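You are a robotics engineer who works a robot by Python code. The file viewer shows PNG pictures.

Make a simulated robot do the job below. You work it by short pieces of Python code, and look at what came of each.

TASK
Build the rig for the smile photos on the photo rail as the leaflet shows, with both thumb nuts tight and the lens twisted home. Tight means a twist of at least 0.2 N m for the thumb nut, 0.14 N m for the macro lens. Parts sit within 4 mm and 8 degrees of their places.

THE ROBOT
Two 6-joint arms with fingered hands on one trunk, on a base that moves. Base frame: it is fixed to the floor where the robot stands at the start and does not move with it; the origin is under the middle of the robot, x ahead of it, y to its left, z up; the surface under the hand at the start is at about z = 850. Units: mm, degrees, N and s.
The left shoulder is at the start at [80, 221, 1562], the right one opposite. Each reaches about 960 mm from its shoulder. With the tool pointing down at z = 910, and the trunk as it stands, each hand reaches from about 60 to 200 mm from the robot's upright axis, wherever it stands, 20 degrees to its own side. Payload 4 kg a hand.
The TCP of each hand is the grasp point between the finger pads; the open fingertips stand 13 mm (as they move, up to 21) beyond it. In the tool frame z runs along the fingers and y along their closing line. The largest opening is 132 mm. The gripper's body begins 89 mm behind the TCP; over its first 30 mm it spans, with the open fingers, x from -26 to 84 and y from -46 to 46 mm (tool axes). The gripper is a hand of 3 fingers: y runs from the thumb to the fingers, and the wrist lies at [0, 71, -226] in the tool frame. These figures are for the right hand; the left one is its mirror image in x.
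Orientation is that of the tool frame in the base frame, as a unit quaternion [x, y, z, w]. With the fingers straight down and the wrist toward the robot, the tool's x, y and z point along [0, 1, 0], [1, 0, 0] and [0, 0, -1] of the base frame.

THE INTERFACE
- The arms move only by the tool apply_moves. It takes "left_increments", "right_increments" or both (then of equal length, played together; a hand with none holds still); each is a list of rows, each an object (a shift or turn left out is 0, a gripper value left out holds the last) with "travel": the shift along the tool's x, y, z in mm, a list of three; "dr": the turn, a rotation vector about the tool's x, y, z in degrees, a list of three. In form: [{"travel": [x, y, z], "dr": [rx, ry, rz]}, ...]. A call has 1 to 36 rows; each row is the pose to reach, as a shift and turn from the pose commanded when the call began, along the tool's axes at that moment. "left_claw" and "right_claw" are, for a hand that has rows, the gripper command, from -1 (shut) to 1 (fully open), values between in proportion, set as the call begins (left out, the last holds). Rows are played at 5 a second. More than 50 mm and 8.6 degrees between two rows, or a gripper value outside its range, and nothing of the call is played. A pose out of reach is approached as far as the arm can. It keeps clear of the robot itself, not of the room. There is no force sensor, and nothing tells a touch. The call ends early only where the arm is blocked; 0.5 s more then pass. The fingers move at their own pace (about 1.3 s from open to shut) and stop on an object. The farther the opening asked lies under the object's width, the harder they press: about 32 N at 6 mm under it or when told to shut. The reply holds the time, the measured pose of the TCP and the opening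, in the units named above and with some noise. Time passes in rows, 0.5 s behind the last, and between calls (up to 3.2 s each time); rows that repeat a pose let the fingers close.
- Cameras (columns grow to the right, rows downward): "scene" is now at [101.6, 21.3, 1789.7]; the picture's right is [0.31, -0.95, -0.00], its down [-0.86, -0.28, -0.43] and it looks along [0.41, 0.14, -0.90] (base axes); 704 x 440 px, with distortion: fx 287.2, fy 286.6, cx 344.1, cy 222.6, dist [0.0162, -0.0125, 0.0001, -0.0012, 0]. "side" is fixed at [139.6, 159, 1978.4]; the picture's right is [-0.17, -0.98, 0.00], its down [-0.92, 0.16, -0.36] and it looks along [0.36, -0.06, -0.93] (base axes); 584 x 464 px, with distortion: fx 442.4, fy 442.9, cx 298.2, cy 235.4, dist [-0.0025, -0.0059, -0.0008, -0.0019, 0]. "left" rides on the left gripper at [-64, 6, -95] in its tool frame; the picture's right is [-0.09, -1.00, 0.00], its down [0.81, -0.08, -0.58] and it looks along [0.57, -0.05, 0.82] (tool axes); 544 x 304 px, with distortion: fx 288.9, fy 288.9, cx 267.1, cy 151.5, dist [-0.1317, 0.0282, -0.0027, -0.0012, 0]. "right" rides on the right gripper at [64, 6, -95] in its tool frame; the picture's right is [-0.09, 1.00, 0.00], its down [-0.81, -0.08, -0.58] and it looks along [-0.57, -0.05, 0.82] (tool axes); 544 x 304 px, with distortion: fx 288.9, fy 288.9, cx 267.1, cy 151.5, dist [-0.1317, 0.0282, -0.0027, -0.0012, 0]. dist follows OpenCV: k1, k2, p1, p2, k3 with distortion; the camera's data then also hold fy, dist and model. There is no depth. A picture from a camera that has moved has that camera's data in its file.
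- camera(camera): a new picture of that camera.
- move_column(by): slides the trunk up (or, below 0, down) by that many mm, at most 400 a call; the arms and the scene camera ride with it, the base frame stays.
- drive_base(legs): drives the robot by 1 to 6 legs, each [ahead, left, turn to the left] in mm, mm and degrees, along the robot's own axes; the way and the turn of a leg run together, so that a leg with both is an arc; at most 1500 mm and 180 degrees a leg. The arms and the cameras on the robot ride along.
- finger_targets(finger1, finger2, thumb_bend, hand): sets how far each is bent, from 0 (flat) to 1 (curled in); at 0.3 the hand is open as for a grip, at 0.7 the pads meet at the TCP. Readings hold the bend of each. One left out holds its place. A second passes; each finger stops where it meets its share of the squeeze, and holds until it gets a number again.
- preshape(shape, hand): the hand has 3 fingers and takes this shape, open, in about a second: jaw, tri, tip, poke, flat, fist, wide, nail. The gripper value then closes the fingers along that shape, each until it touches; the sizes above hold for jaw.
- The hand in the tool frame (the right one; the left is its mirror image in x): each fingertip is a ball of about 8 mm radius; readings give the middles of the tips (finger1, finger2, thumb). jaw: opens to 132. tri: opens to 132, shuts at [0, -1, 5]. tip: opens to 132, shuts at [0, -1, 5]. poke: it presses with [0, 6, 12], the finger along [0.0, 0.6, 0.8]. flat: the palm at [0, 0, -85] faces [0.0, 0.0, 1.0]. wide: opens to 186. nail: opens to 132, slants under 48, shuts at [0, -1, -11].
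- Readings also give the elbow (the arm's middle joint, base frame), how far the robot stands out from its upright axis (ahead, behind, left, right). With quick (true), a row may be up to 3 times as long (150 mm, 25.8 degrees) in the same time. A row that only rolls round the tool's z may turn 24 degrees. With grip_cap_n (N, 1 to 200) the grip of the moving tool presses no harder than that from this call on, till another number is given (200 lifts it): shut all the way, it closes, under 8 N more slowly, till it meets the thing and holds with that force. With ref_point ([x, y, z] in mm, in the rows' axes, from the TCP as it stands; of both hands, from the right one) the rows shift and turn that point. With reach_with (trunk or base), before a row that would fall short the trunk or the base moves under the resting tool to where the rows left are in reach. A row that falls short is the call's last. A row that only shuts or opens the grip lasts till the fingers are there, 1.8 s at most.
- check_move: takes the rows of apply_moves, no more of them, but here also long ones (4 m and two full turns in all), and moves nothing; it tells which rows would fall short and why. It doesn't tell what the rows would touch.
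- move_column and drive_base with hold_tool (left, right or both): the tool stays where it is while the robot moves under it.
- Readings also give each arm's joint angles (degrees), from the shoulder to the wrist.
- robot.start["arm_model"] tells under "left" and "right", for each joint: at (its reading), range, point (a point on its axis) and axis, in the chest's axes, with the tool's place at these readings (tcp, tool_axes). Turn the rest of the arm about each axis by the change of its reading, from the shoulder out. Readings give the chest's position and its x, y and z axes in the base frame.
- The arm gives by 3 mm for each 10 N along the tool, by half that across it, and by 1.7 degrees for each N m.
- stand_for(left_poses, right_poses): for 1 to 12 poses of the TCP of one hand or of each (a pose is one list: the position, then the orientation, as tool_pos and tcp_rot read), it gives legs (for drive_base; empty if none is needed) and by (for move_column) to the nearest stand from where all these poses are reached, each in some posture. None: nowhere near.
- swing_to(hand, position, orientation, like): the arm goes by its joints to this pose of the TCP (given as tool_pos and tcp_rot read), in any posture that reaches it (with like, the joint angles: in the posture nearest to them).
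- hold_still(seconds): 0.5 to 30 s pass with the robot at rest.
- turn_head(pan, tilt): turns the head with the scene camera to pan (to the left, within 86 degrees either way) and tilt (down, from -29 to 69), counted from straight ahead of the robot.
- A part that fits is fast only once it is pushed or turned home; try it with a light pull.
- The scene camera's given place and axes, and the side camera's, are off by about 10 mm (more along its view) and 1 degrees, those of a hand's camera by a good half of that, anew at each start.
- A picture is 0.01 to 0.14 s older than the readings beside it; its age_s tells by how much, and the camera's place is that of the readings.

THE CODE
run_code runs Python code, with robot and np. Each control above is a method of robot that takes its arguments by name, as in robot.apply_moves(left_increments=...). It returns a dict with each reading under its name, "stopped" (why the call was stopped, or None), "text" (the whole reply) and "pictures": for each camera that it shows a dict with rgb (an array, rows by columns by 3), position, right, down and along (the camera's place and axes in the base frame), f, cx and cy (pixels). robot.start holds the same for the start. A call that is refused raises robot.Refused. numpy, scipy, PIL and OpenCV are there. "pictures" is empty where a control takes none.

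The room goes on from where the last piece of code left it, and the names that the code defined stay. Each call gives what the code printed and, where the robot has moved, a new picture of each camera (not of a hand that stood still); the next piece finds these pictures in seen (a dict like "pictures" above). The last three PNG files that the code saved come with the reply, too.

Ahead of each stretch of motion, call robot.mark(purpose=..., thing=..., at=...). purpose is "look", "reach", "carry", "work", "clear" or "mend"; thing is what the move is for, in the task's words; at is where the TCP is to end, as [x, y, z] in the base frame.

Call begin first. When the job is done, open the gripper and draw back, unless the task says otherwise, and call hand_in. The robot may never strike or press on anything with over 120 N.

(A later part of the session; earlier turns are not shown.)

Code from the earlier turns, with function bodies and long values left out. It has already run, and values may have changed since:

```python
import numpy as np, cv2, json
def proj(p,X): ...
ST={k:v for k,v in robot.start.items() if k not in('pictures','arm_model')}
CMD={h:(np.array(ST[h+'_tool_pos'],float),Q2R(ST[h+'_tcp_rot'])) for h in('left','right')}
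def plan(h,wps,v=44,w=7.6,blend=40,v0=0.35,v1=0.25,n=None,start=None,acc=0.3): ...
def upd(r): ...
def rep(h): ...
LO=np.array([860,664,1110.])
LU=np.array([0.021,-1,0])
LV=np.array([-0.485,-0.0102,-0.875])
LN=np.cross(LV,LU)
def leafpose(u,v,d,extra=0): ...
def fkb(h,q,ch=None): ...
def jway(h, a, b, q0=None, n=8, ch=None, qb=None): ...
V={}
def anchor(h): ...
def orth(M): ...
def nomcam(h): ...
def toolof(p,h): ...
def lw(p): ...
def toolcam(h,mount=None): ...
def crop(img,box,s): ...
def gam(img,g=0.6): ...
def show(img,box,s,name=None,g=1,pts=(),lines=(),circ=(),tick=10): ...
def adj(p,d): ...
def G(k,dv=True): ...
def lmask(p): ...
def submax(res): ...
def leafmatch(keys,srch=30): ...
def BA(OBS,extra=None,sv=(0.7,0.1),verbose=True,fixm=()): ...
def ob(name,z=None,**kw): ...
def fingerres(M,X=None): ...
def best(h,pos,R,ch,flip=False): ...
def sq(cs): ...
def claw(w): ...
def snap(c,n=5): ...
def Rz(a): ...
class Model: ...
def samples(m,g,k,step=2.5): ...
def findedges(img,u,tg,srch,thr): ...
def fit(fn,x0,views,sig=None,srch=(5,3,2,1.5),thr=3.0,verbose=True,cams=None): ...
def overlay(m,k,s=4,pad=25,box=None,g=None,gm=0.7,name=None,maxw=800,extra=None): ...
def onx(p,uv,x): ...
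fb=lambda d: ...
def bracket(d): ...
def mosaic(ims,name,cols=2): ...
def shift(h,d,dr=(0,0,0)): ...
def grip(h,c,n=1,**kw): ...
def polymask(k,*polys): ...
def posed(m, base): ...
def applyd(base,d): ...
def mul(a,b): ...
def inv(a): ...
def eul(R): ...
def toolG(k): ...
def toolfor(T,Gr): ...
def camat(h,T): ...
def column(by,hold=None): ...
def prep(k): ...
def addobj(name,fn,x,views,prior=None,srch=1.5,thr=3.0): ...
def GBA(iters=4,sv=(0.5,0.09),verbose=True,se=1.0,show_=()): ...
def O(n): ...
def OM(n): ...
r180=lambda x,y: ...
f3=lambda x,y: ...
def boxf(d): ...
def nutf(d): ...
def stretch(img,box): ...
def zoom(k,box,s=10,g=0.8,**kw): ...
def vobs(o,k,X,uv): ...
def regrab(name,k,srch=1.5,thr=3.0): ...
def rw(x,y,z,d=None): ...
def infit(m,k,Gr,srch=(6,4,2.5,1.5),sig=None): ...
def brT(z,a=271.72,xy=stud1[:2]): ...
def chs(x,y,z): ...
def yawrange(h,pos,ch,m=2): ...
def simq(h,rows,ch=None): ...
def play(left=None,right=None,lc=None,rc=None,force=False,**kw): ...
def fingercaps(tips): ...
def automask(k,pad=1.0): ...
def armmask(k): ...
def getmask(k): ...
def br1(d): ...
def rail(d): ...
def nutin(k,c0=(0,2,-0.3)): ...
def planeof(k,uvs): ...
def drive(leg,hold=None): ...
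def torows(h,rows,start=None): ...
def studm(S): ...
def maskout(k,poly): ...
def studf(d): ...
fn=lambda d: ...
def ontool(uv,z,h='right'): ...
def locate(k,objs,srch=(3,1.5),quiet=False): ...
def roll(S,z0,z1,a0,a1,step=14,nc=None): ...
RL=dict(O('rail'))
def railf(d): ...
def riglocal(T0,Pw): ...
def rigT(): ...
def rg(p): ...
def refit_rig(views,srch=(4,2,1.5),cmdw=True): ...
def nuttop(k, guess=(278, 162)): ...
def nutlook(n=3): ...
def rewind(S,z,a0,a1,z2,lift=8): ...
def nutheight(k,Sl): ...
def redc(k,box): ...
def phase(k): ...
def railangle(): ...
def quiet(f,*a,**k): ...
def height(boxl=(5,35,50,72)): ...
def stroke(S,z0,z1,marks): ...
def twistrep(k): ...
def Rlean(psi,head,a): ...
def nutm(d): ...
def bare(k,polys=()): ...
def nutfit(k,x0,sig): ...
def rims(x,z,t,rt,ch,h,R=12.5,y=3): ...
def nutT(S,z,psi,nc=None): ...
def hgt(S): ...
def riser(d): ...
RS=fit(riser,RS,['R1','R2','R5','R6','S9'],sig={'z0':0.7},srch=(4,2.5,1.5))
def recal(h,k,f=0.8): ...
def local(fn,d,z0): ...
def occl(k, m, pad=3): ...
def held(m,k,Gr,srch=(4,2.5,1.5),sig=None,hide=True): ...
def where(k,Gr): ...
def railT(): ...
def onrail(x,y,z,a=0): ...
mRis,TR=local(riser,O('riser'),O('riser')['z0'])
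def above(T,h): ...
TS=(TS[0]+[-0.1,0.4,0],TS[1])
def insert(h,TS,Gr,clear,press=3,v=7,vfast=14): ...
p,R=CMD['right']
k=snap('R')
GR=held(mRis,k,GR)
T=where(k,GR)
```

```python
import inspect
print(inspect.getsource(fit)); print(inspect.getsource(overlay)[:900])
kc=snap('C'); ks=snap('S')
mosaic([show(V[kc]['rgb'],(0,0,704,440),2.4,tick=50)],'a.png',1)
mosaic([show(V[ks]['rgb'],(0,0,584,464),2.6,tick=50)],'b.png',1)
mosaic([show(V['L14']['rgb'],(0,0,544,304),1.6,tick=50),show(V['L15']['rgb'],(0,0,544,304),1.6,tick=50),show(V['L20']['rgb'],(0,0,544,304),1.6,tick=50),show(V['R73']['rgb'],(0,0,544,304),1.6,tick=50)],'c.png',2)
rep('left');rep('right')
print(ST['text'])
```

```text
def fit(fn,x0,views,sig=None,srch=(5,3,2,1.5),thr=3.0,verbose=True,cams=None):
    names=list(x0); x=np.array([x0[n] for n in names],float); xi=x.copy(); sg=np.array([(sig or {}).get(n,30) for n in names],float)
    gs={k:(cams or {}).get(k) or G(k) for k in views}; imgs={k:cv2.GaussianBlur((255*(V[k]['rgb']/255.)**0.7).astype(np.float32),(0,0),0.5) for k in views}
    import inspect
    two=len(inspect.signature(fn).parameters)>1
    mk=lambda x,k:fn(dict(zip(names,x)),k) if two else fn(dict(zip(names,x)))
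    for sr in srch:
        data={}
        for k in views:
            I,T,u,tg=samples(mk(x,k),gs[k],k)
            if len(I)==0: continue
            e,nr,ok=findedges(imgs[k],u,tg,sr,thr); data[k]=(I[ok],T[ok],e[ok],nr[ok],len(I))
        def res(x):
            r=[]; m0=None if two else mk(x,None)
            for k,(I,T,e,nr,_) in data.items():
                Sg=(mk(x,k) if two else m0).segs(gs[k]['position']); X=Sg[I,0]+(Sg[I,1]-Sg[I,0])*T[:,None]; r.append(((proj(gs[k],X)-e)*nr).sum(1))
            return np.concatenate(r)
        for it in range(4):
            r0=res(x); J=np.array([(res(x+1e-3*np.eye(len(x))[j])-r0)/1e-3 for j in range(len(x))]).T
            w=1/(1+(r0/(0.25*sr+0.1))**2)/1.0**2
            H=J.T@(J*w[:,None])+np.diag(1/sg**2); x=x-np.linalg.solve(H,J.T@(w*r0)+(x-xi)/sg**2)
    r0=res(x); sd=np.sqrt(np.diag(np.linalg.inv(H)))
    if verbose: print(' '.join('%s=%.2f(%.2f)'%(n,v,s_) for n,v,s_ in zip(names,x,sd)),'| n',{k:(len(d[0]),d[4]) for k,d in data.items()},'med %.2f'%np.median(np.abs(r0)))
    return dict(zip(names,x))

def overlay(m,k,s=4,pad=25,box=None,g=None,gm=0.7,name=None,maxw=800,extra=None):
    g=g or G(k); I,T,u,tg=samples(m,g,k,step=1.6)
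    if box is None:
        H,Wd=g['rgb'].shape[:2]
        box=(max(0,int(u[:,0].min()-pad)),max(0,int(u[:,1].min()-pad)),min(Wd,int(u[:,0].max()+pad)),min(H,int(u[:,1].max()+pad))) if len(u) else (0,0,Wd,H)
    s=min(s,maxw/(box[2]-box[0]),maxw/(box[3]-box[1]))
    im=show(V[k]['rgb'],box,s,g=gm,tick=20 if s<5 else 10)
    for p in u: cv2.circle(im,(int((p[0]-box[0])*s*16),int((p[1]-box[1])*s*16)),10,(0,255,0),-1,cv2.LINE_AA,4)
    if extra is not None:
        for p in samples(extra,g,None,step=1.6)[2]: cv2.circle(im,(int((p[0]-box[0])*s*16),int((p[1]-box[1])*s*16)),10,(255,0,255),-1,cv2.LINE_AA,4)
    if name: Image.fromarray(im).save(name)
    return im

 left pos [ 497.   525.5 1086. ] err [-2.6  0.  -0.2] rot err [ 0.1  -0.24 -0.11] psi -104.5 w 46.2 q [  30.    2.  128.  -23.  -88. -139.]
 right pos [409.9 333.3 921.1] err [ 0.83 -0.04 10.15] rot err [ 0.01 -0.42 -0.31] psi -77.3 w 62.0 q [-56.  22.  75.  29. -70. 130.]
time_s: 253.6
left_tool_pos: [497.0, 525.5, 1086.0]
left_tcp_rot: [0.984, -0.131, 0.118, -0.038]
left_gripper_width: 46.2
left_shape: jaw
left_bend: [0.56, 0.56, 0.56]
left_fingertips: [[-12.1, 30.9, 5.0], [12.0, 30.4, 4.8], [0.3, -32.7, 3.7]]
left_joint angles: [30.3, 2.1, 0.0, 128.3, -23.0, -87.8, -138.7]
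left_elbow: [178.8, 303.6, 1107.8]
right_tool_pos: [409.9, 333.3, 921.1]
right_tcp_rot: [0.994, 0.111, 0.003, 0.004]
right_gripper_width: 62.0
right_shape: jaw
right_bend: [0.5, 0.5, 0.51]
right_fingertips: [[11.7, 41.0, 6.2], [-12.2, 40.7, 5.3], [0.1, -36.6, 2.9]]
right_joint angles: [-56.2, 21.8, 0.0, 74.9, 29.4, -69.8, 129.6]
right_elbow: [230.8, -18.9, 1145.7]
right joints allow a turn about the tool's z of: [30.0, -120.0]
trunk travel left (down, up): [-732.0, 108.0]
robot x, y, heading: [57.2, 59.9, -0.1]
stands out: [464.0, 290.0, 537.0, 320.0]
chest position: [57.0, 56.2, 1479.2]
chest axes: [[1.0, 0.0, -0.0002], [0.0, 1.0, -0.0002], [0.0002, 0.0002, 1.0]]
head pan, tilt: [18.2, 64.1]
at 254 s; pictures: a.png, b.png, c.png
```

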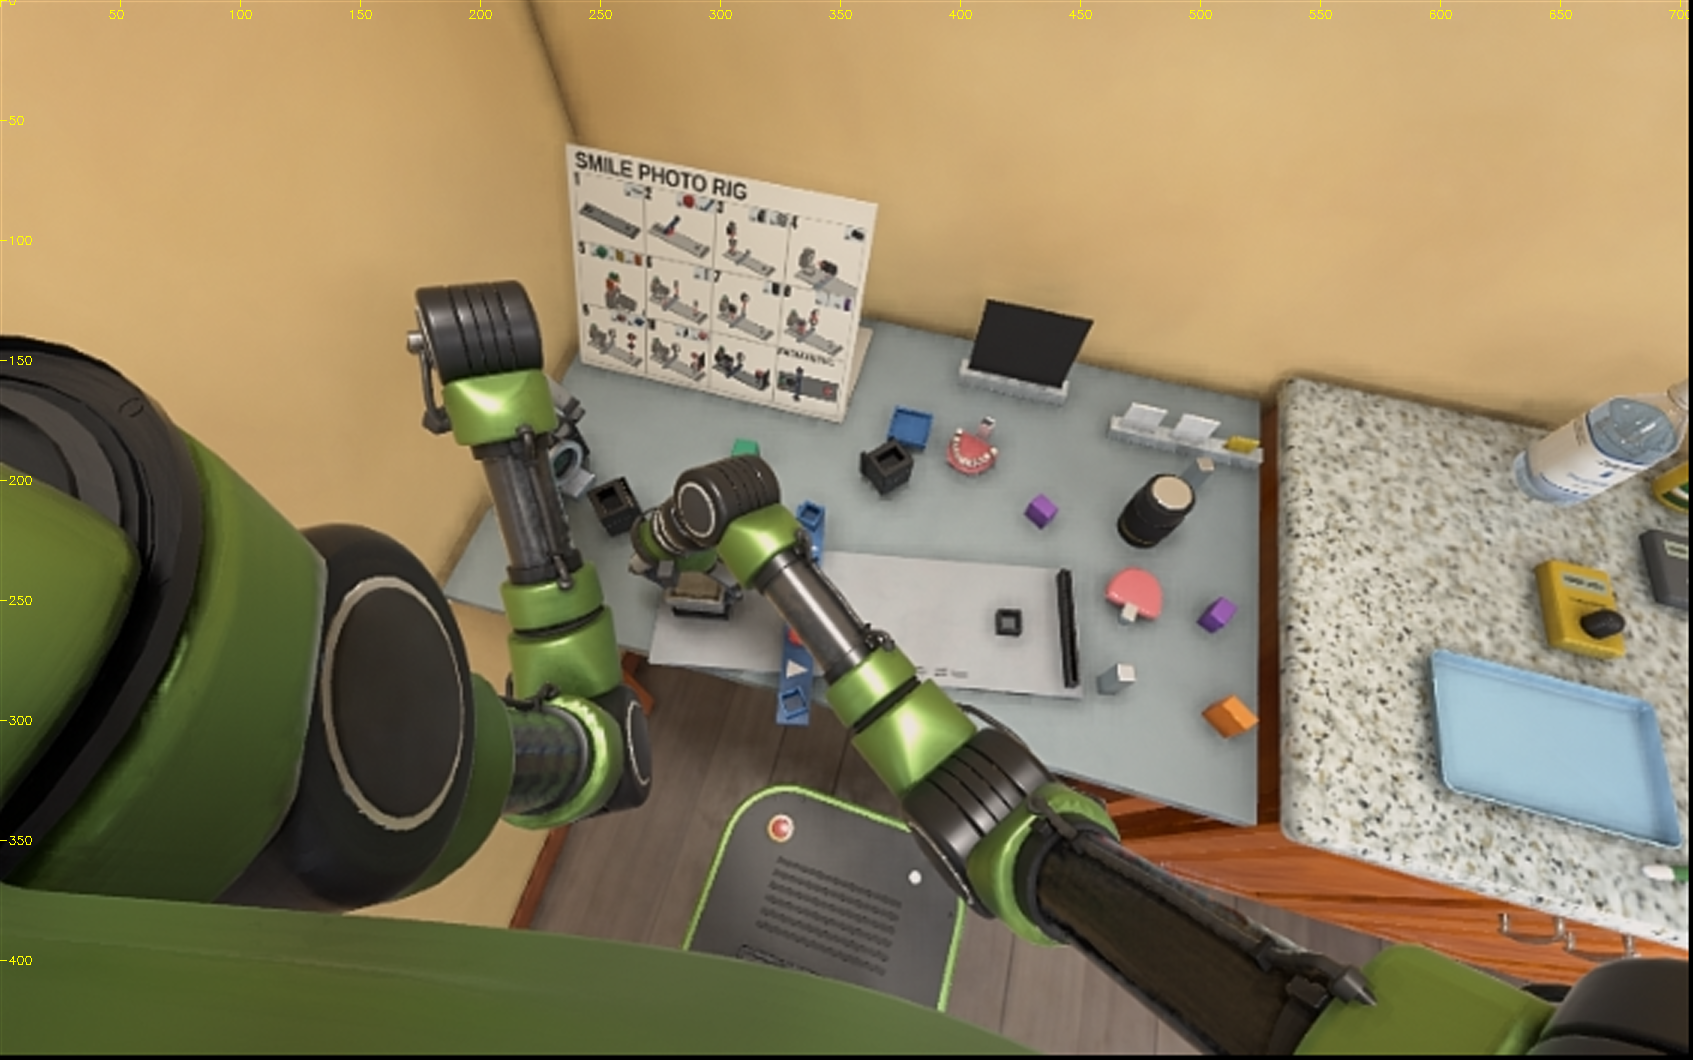

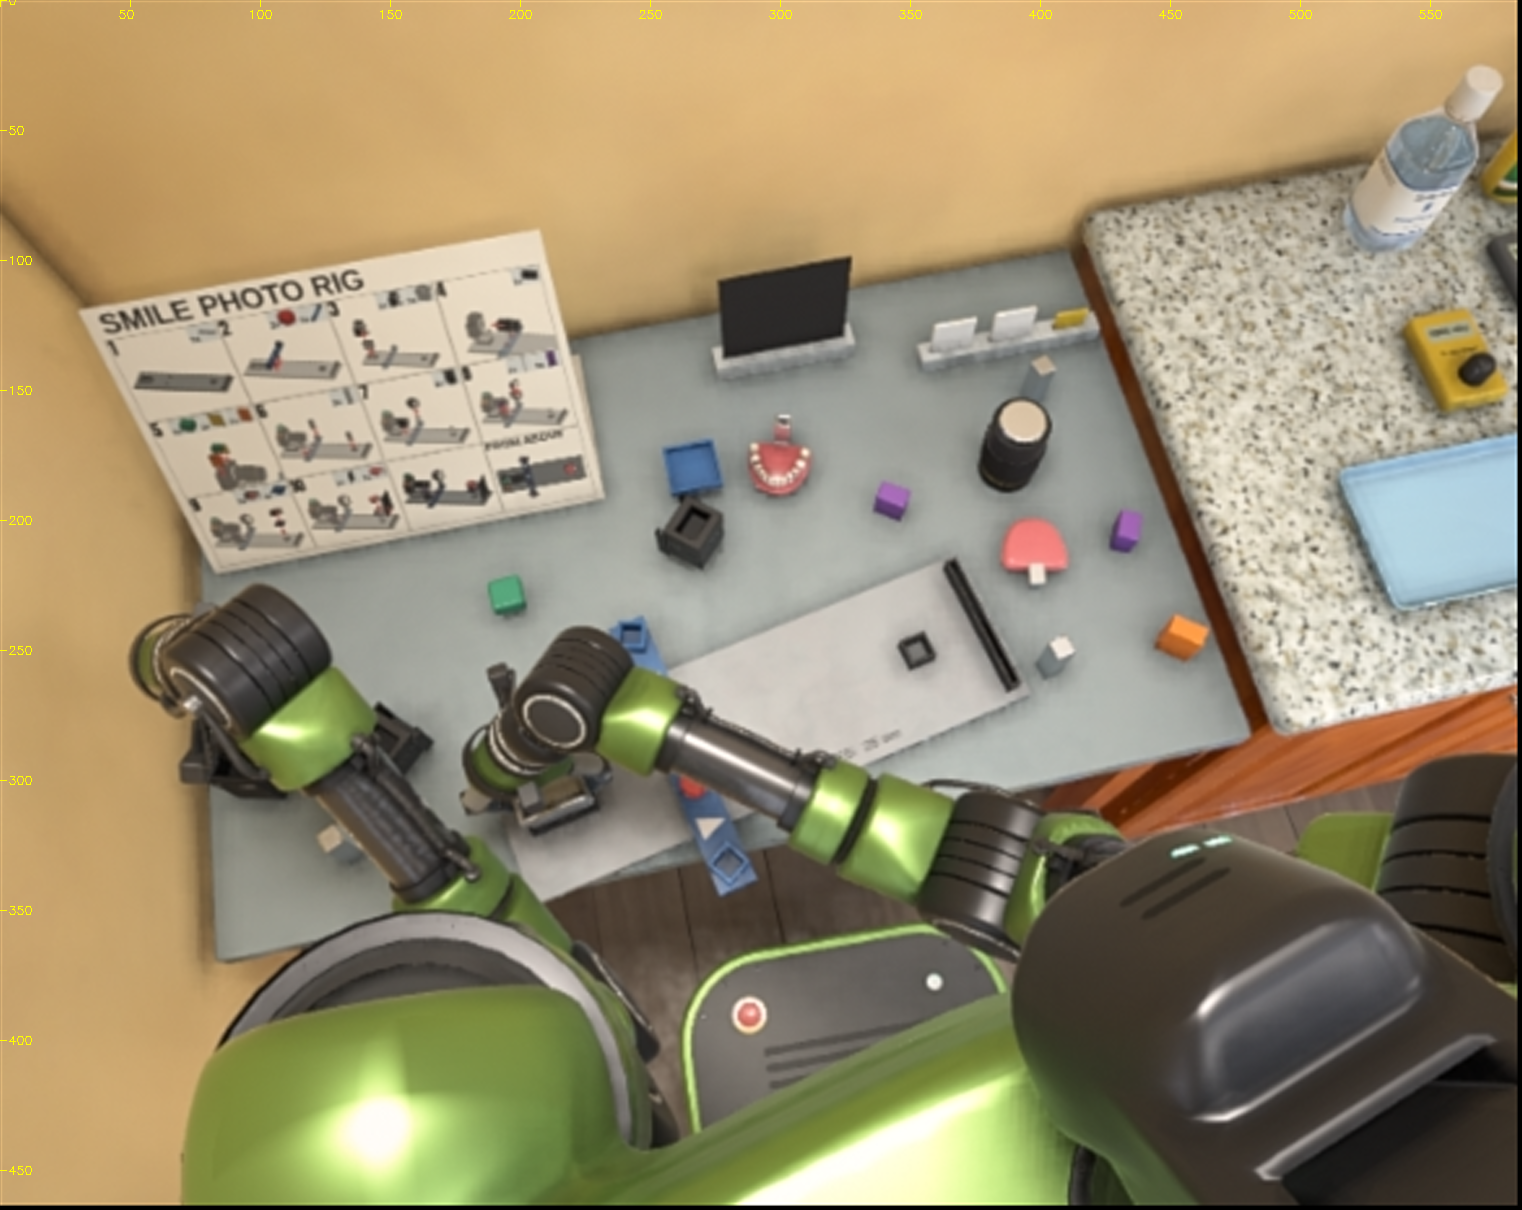

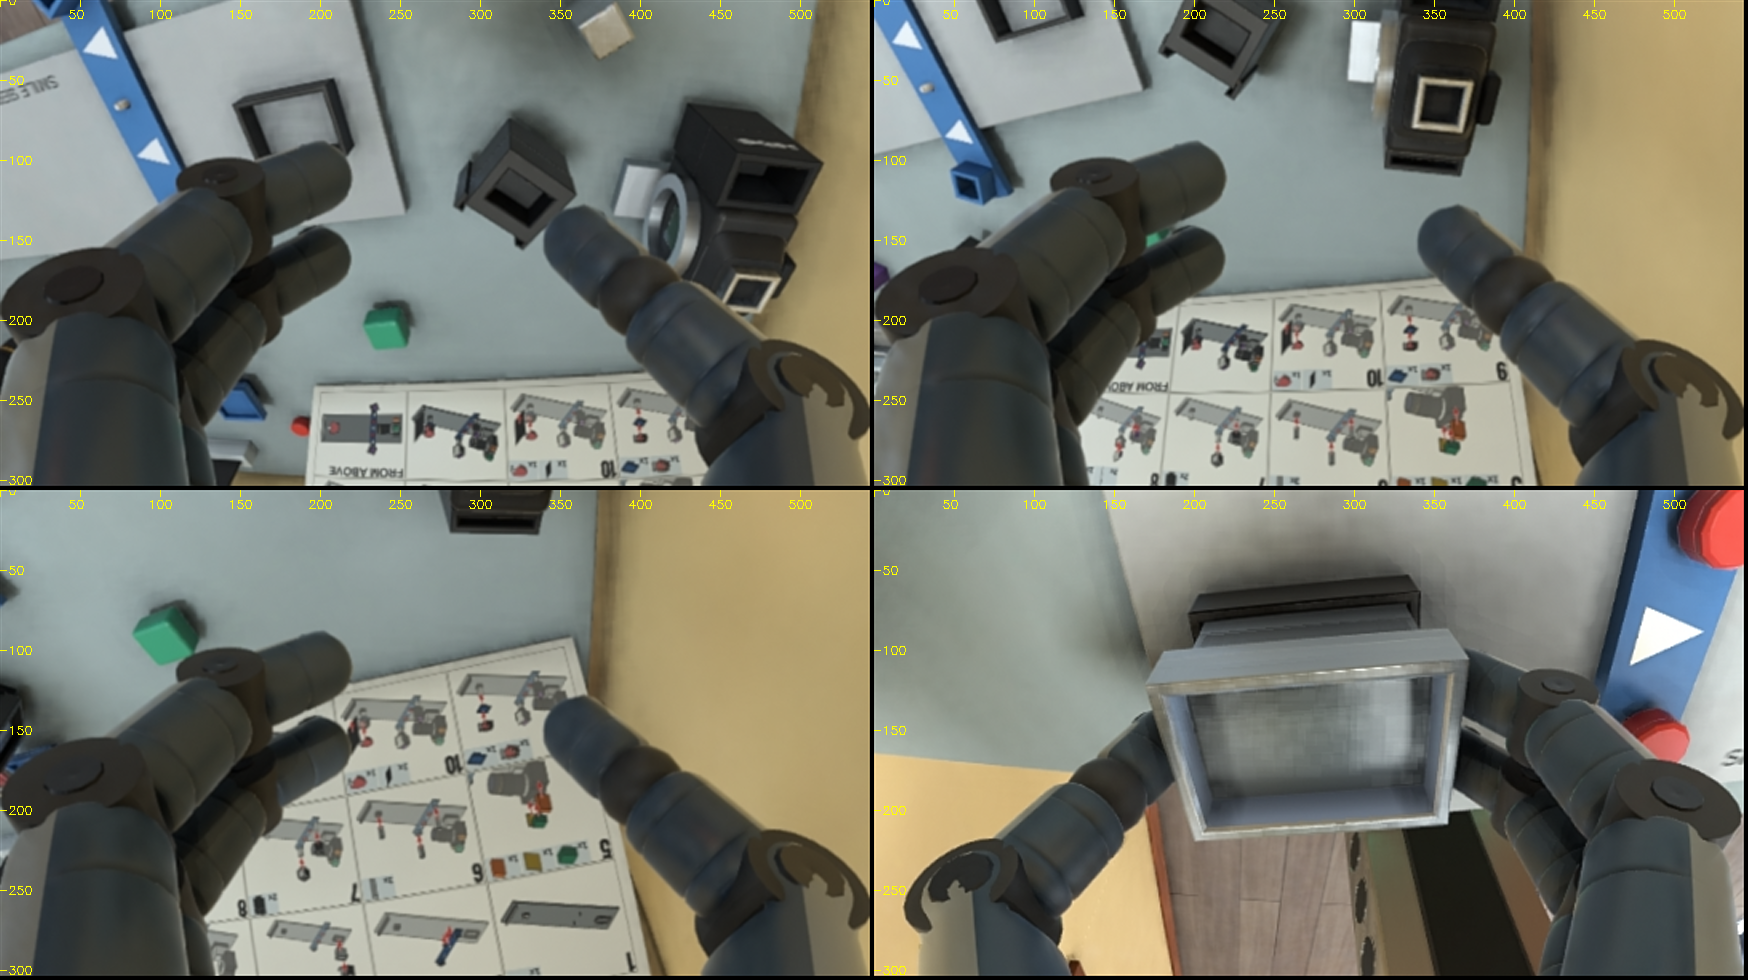

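```python
print(RS, O('riser'), O('railonly'), RL)
robot.mark(purpose='work',thing='riser',at=[409.5,333.5,920])
p,R=CMD['right']
play(right=plan('right',[(p+[0,0,-5.5],R)],v=3,v0=1,v1=1))
k=snap('R'); GR2=held(mRis,k,GR); locate(k,['railonly']); where(k,GR2)
mosaic([overlay(OM('railonly'),k,s=3,box=(100,20,480,260),maxw=1200,extra=mRis.moved(*mul(toolG(k),GR2)))],'a.png',1)
```

```text
{'x': np.float64(743.3158215111839), 'y': np.float64(-53.19458131329091), 'a': np.float64(84.93907166826205), 'l': np.float64(59.0984378177141), 'w': np.float64(40.61876116665333), 'L': np.float64(67.60959537894178), 'W': np.float64(47.90717028042863), 'li': np.float64(60.3978955791104), 'wi': np.float64(41.20079982178155), 'z0': np.float64(850.6410650365315), 'zc': np.float64(895.2520866020831), 'z1': np.float64(911.462637554482)} {'x': np.float64(743.6674679482946), 'y': np.float64(-52.88624911001432), 'a': np.float64(85.00470275530556), 'l': np.float64(59.70490009838089), 'w': np.float64(40.407028160519204), 'L': np.float64(67.94403610342415), 'W': np.float64(48.51040210881179), 'li': np.float64(60.73996300966451), 'wi': np.float64(41.46703120711533), 'z0': np.float64(850.7792028516286), 'zc': np.float64(895.3513781841893), 'z1': np.float64(911.7062623541011)} {'x': np.float64(439.35), 'y': np.float64(208.4), 'a': np.float64(283.5)} {'x': np.float64(441.6583221830397), 'y': np.float64(214.7999999953855), 'a': np.float64(271.78504745490596), 'x0': np.float64(-184.8564088193888), 'x1': np.float64(350.0738581565768), 'w': np.float64(168.6298039972226), 'zt': np.float64(850.9595995542418), 'z': np.float64(864.4585413158079), 'mx': np.float64(259.4357017227239), 'mo': np.float64(28.364343063220726), 'mh': np.float64(884.1771612829972), 'bx': np.float64(332.4106208411962), 'bw': np.float64(12.415258435279277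), 'bl': np.float64(148.60000413831358), 'bh': np.float64(885.8754769979648), 'cx': np.float64(-127.26687222808728), 'cl': np.float64(67.63420080013677), 'cw': np.float64(48.04525883340402), 'ch': np.float64(882.600692798545)}
STOPPED None []
 right pos [410.7 334.3 919.9] err [ 1.63  0.96 14.45] rot err [ 0.37 -0.49 -0.08] psi -77.0 w 62.0 q [-56.  22.  74.  30. -69. 129.]
Traceback (most recent call last):
  File "code108", line 5, in <module>
    play(right=plan('right',[(p+[0,0,-5.5],R)],v=3,v0=1,v1=1))
    ~~~~^^^^^^^^^^^^^^^^^^^^^^^^^^^^^^^^^^^^^^^^^^^^^^^^^^^^^^
  File "code43", line 30, in play
    raise RuntimeError('ended early')
RuntimeError: ended early
at 254 s; pictures: scene, side
```

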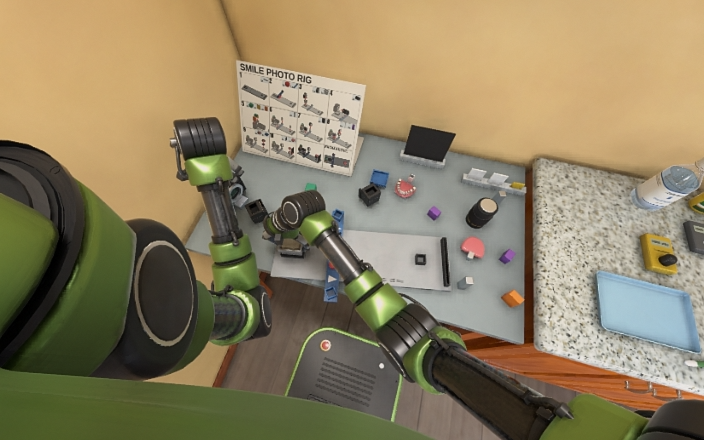

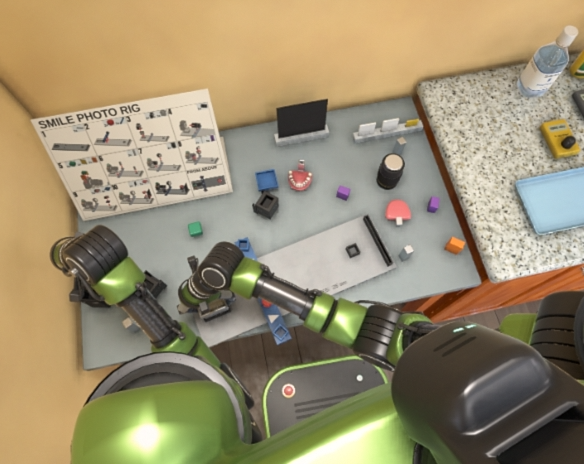

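```python
CMD['right']=(p+[0,0,-5.5],R); print(ST['time_s'])
k=snap('R'); GR2=held(mRis,k,GR); locate(k,['railonly']); where(k,GR2)
print(GR[0],GR2[0])
k0='R73'; G0=held(mRis,k0,GR); where(k0,G0)
mosaic([overlay(OM('railonly'),k,s=4,box=(130,30,440,240),maxw=1300,extra=mRis.moved(*mul(toolG(k),GR2)))],'a.png',1)
mosaic([zoom('R73',(180,40,380,130),6),zoom(k,(180,40,380,130),6)],'b.png',1)
```

```text
254.3
R74 tool [410.61 334.86 919.06] -cmd [ 1.54  1.52 13.61] [ 0.33 -0.47 -0.11]
x=0.50(0.14) y=0.16(0.23) z=-0.37(0.14) rx=0.70(0.29) ry=-1.50(0.12) rz=-0.59(0.18) | n {'R74h': (433, 454)} med 0.48
 located R74 [409.58 335.31 918.92] -cmd [ 0.51  1.97 13.48] [ 0.4  -0.43 -0.06] n 115 med 0.25
  part [410.63 334.02 864.98] [102.95  -0.24  -1.61]
[-0.16  1.43 53.58] [ 0.36  1.38 53.95]
x=0.11(0.13) y=-0.05(0.18) z=0.04(0.11) rx=-0.04(0.23) ry=-0.07(0.10) rz=0.01(0.15) | n {'R73h': (438, 450)} med 0.27
  part [410.12 332.43 867.05] [103.43   0.52  -0.01]
at 254 s; pictures: a.png, b.png
```

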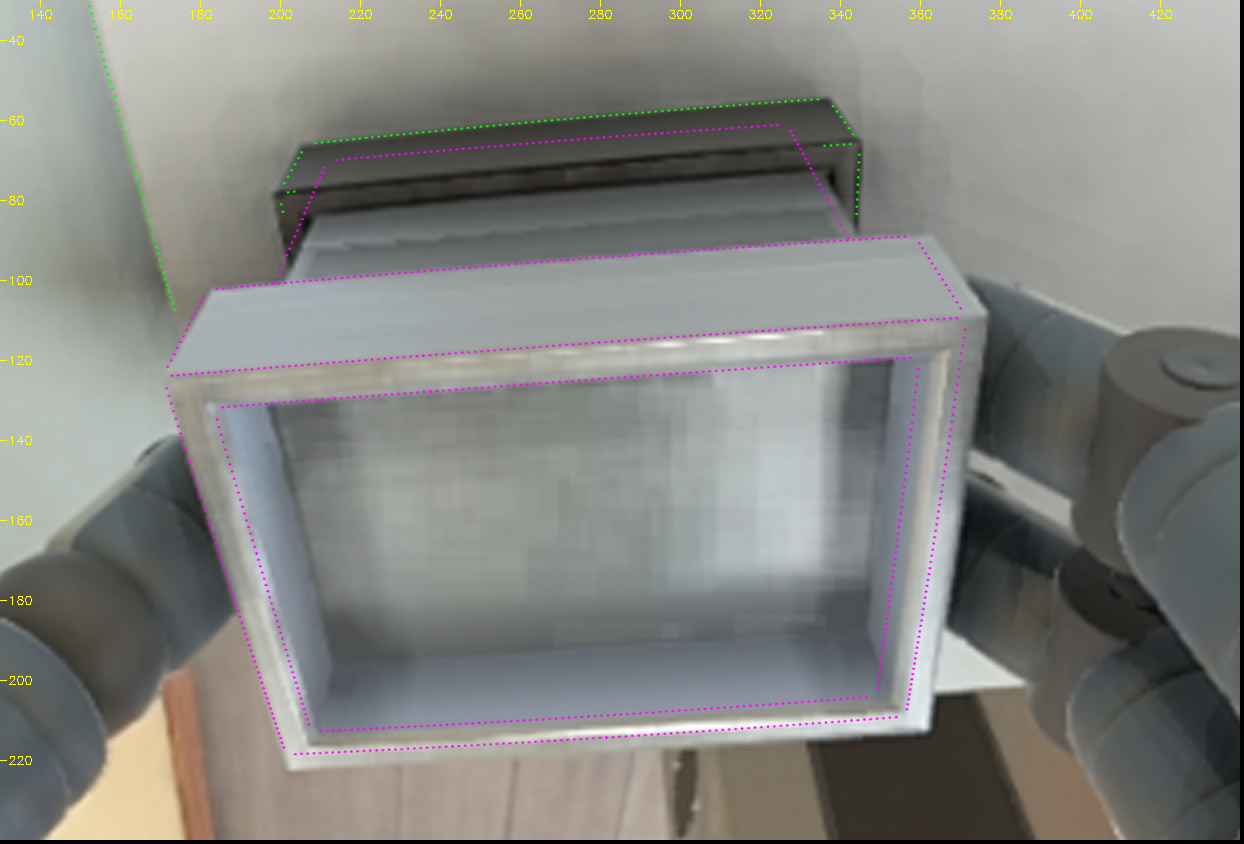

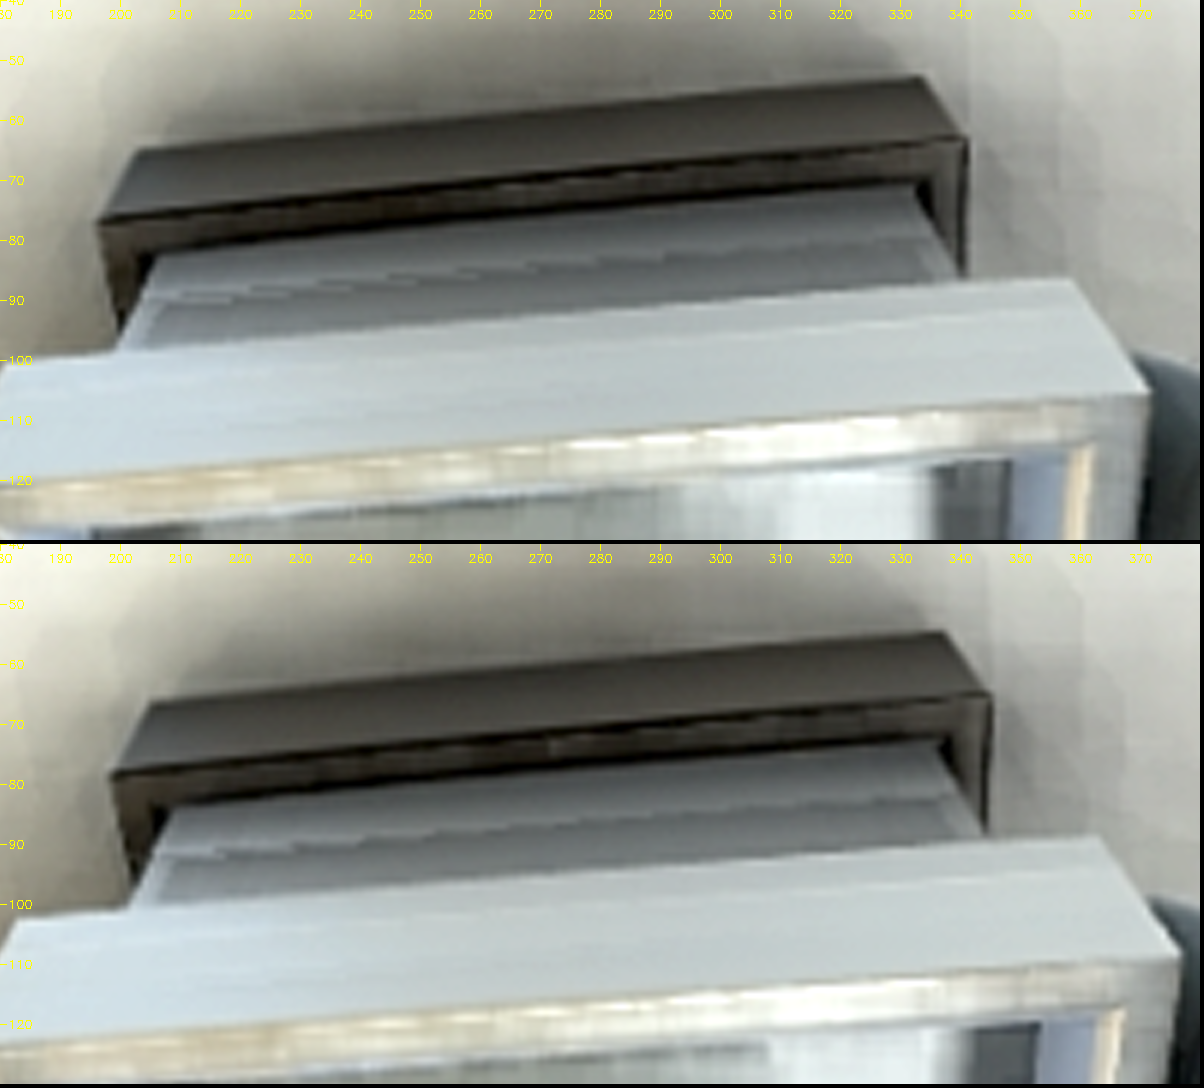

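```python
Tp=mul(toolG('R73'),G0)
GR2=held(mRis,k,mul(inv(toolG(k)),Tp)); locate(k,['railonly']); where(k,GR2); print(GR2[0])
mosaic([overlay(OM('railonly'),k,s=4,box=(130,30,440,240),maxw=1300,extra=mRis.moved(*mul(toolG(k),GR2)))],'a.png',1)
# the leaflet's pictures of step 3 and 4
print(LO,LU,LV,LN)
```

```text
x=0.21(0.13) y=-0.03(0.19) z=0.24(0.11) rx=0.06(0.24) ry=0.02(0.11) rz=-0.01(0.16) | n {'R74h': (434, 454)} med 0.29
 located R74 [409.5  335.43 918.76] -cmd [ 0.43  2.09 13.31] [ 0.38 -0.43 -0.08] n 113 med 0.21
  part [410.24 332.5  867.12] [103.41   0.47  -0.  ]
[-0.28  2.89 51.65]
[ 860.  664. 1110.] [ 0.02 -1.    0.  ] [-0.48 -0.01 -0.88] [-0.88 -0.02  0.49]
at 254 s; pictures: a.png
```

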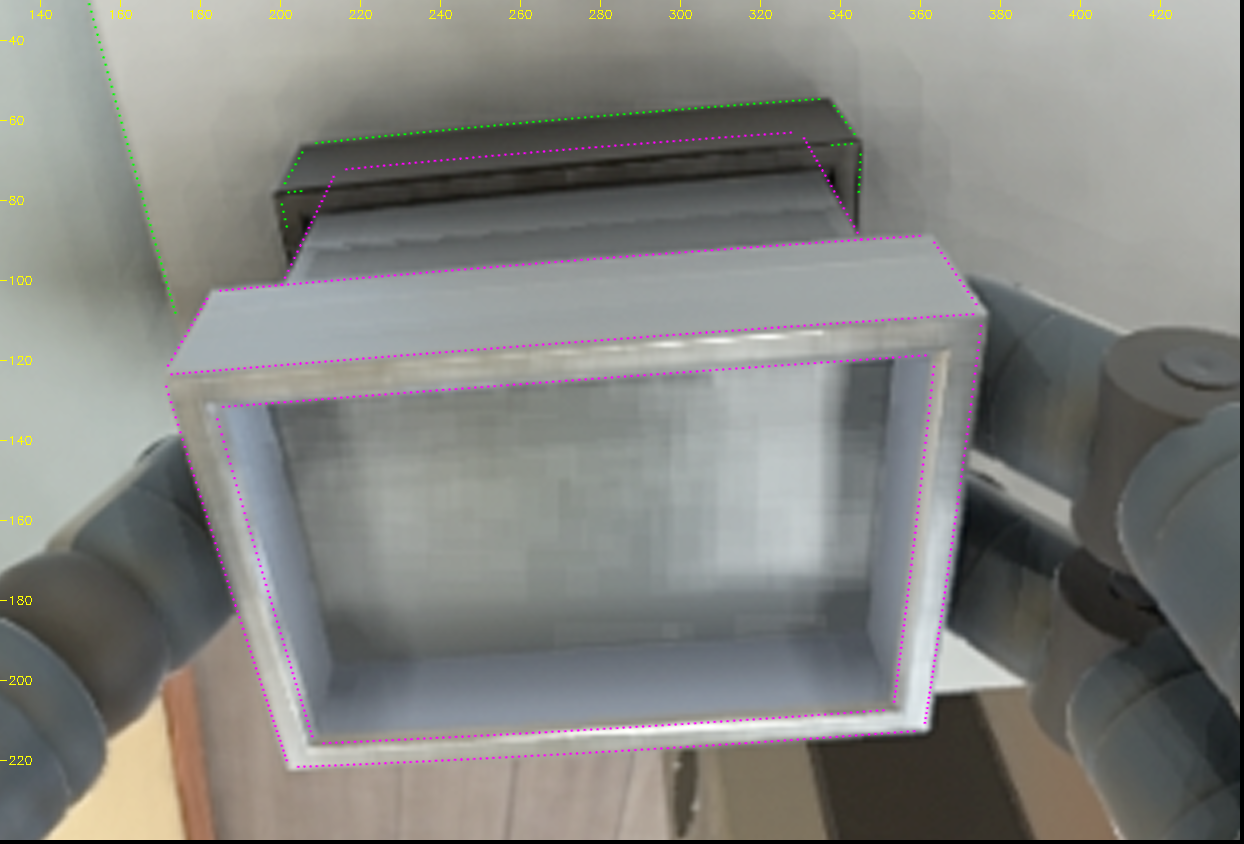

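```python
GR=GR2; TRis=mul(toolG(k),GR2)
def seenin(X,cams='LR',mar=5):
    out=[]
    for kk in V:
        if kk[0] in cams and kk[-1].isdigit():
            try: g=G(kk)
            except Exception as e: continue
            uv=proj(g,np.array([X],float))[0]; H,W_=g['rgb'].shape[:2]
            if mar<uv[0]<W_-mar and mar<uv[1]<H-mar and (np.array(X)-g['position'])@g['along']>0:
                out.append((kk,uv.round().astype(int).tolist(),int(np.linalg.norm(np.array(X)-g['position']))))
    return out
print(seenin([520,605,910])); print(seenin([700,-192,900]))
def around(kk,X,rad,px=440,g=0.6):
    G_=G(kk); uv=proj(G_,np.array([X],float))[0]; d=np.linalg.norm(np.array(X)-G_['position']); r_=int(rad*G_['f']/d) if 'f' in G_ else int(rad*289/d)
    H,W_=G_['rgb'].shape[:2]; box=(max(0,int(uv[0]-r_)),max(0,int(uv[1]-r_)),min(W_,int(uv[0]+r_)),min(H,int(uv[1]+r_)))
    im=zoom(kk,box,px/(2*r_),g=g,tick=20 if r_>40 else 10).copy(); cv2.putText(im,kk,(im.shape[1]-60,im.shape[0]-8),0,0.6,(255,255,255),2); return im
mosaic([around(a[0],[520,605,910],100,580) for a in seenin([520,605,910])][:9],'a.png',3)
mosaic([around(a[0],[700,-192,900],80,440) for a in sorted(seenin([700,-192,900]),key=lambda a:a[2])][:12],'b.png',4)
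```

```text
[('L14', [446, 143], 320), ('L15', [347, 40], 285), ('L16', [347, 41], 286), ('L17', [347, 40], 286), ('L18', [347, 41], 286), ('L19', [348, 41], 286), ('R40', [403, 278], 630)]
[('R1', [243, 188], 318), ('R2', [268, 209], 313), ('R5', [172, 232], 338), ('R6', [123, 111], 292), ('R68', [496, 139], 220)]
at 254 s; pictures: a.png, b.png
```

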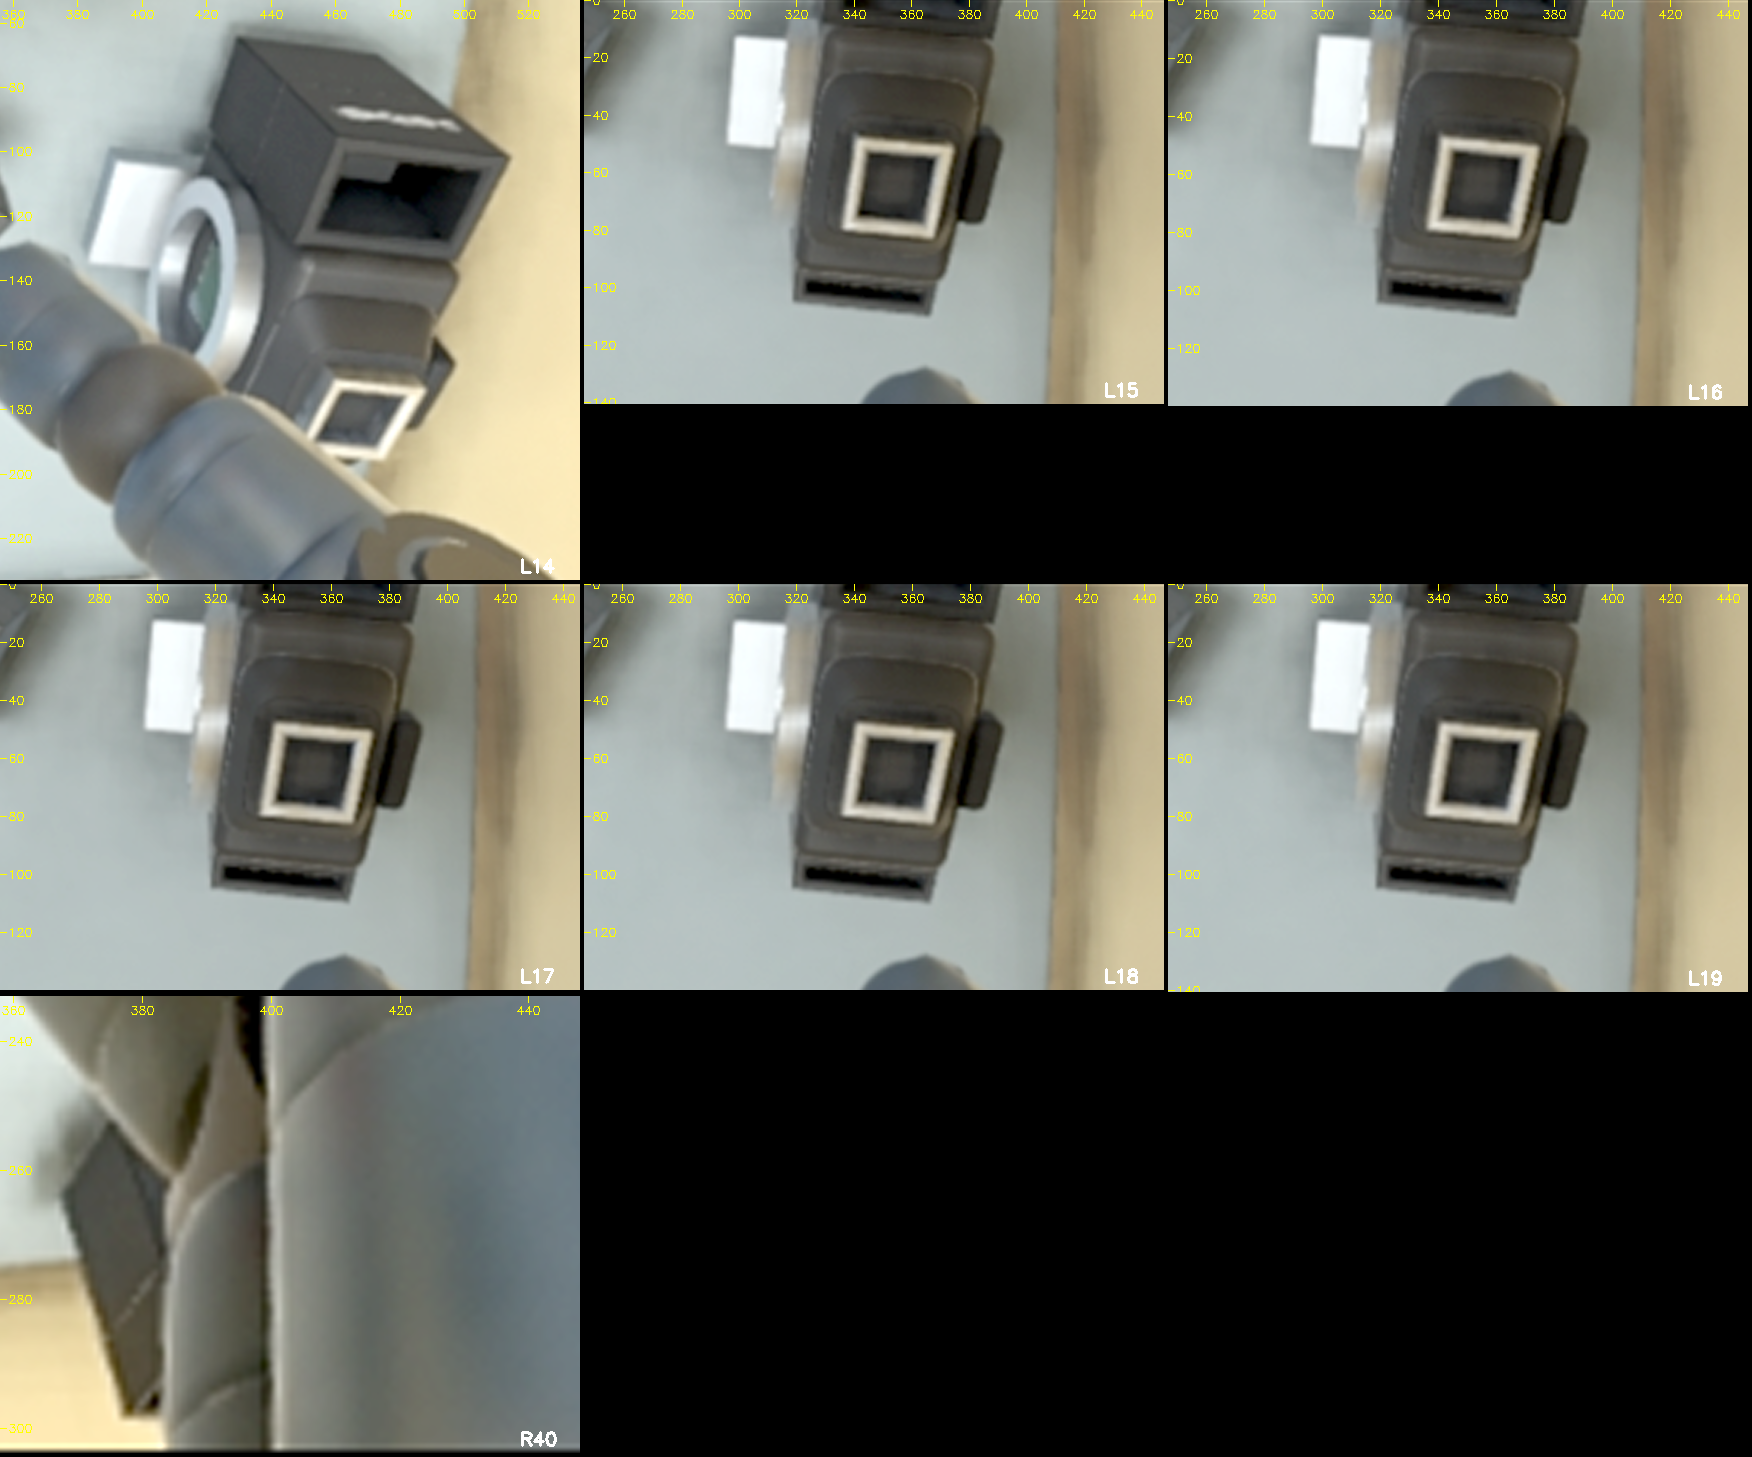

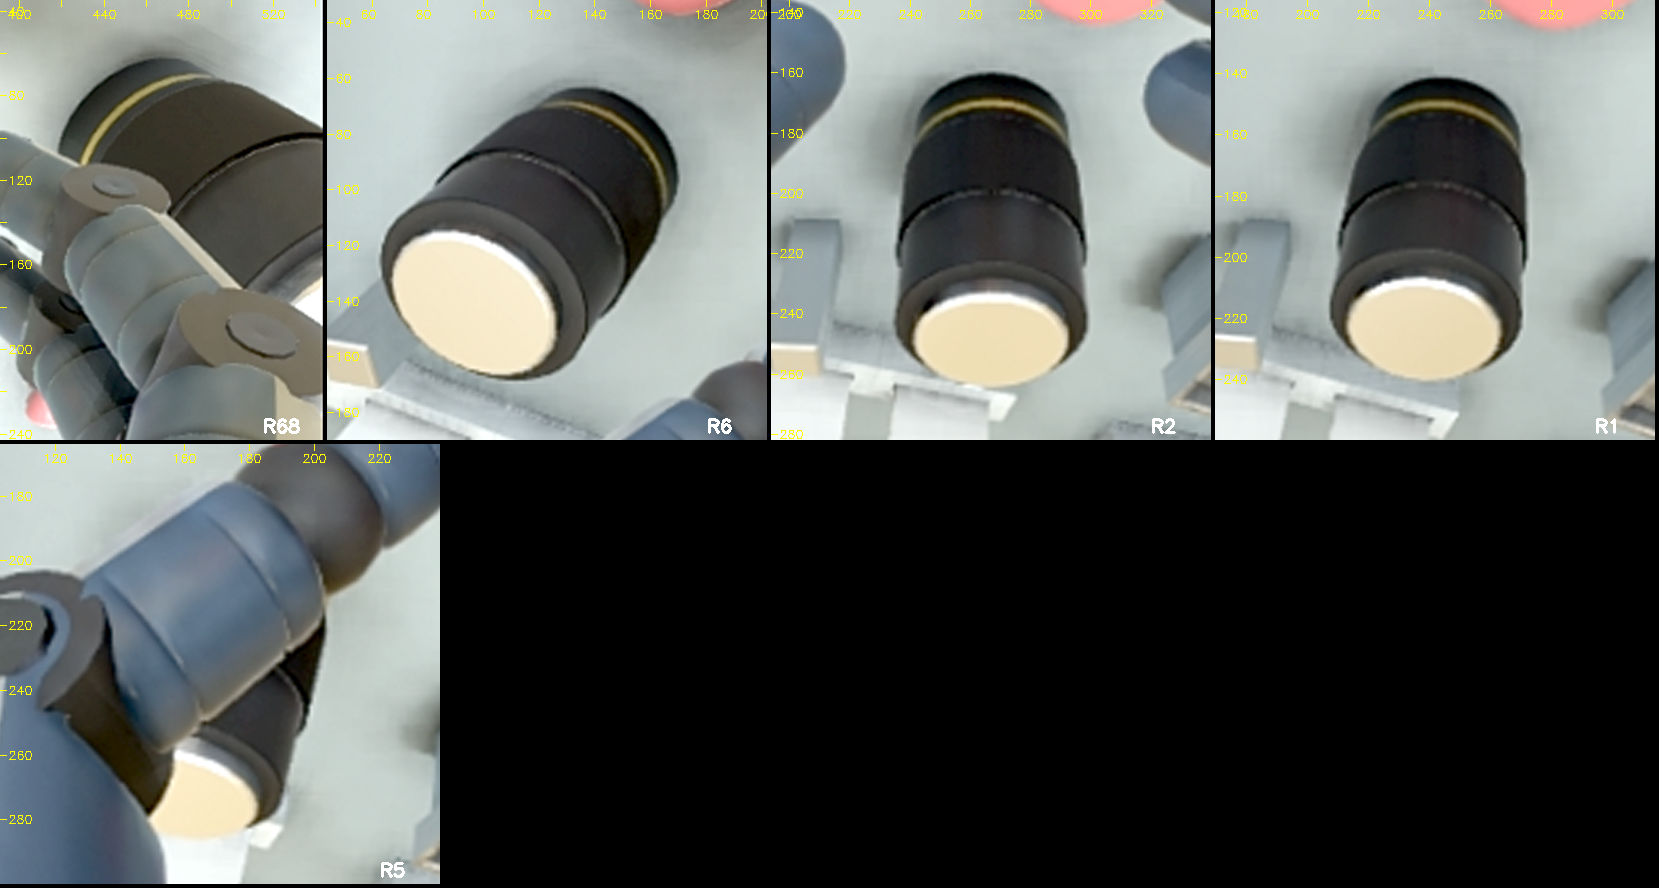

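```python
def ringx(m,x,r,zc,n=32): return m.poly([[x,r*np.cos(t),zc+r*np.sin(t)] for t in np.arange(n)*2*np.pi/n])
def camlocal(d):
    m=Model().box((0,0),60,d['qw'],0,d['qh'])
    xc=(d['xf']+d['xb'])/2; L=d['xf']-d['xb']
    m.box((xc,(d['b0']+d['b1'])/2),L,d['b1']-d['b0'],d['bz0'],d['bz'])          # battery block
    m.rect((xc,(d['b0']+d['b1'])/2),d['bli'],d['bwi'],d['bz'])
    m.box((d['cx'],(d['c0']+d['c1'])/2),d['cl'],d['c1']-d['c0'],d['cz']-30,d['cz'],bot=False,vert=False)  # card block
    m.rect((d['cx'],(d['c0']+d['c1'])/2),d['cli'],d['cwi'],d['cz'])
    m.occ.append((np.array([xc,0,(10+d['bz'])/2]),np.eye(3),np.array([L/2,34,(d['bz']-10)/2])))
    m.occ.append((np.array([d['hx'],0,d['bz']+9]),np.eye(3),np.array([17,18,10.])))
    m.rect((d['hx'],0),d['ho'],d['ho'],d['hz']); m.rect((d['hx'],0),d['hi'],d['hi'],d['hz'])
    ringx(m,d['rx'],d['ro'],d['rz']); ringx(m,d['rx'],d['ri'],d['rz']); ringx(m,d['xf'],d['ro'],d['rz'])
    m.ocyl.append((np.array([d['xf'],0,d['rz']]),np.array([d['rx'],0,d['rz']]),d['ro'])); m.cyl.append(m.ocyl[-1])
    return m
def camf(d): return camlocal(d).moved((d['x'],d['y'],850.8),Rz(d['a']))
CB=dict(x=521.7,y=586.8,a=258.7,qw=39.5,qh=10,xf=4,xb=-43,b0=-66,b1=-35.5,bz0=10,bz=87,bli=38,bwi=22,cx=-19.5,cl=46,c0=35,c1=49,cz=80,cli=37,cwi=5,hx=-19.3,ho=25.8,hi=18.5,hz=112.5,rx=13,ro=32,ri=24.5,rz=48)
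print([ (kk,G(kk)['position'].round()) for kk in ['L14','L15','L16','L20']])
mosaic([overlay(camf(CB),'L14',s=5,box=(370,40,544,220),maxw=900),overlay(camf(CB),'L15',s=6,box=(280,0,410,125),maxw=900)],'a.png',2)
def lensf(d):
    c=(d['x'],d['y']); z=850.8
    m=Model().cylinder(c,d['r0'],z,z+d['h0'],top=False).cylinder(c,d['r1'],z+d['h0'],z+d['h1']).cylinder(c,d['r2'],z+d['h1'],z+d['h2'],bot=False).cylinder(c,d['r3'],z+d['h2'],z+d['h3'],bot=False)
    return m
LE=dict(x=700.8,y=-192.3,r0=30,h0=20,r1=32,h1=58,r2=31,h2=90,r3=24,h3=102)
mosaic([overlay(lensf(LE),kk,s=6,maxw=600) for kk in ['R1','R2','R6','R68','R5']],'b.png',3)
```

```text
[('L14', array([ 350.,  489., 1156.])), ('L15', array([ 452.,  580., 1186.])), ('L16', array([ 451.,  580., 1187.])), ('L20', array([ 465.,  561., 1156.]))]
at 254 s; pictures: a.png, b.png
```

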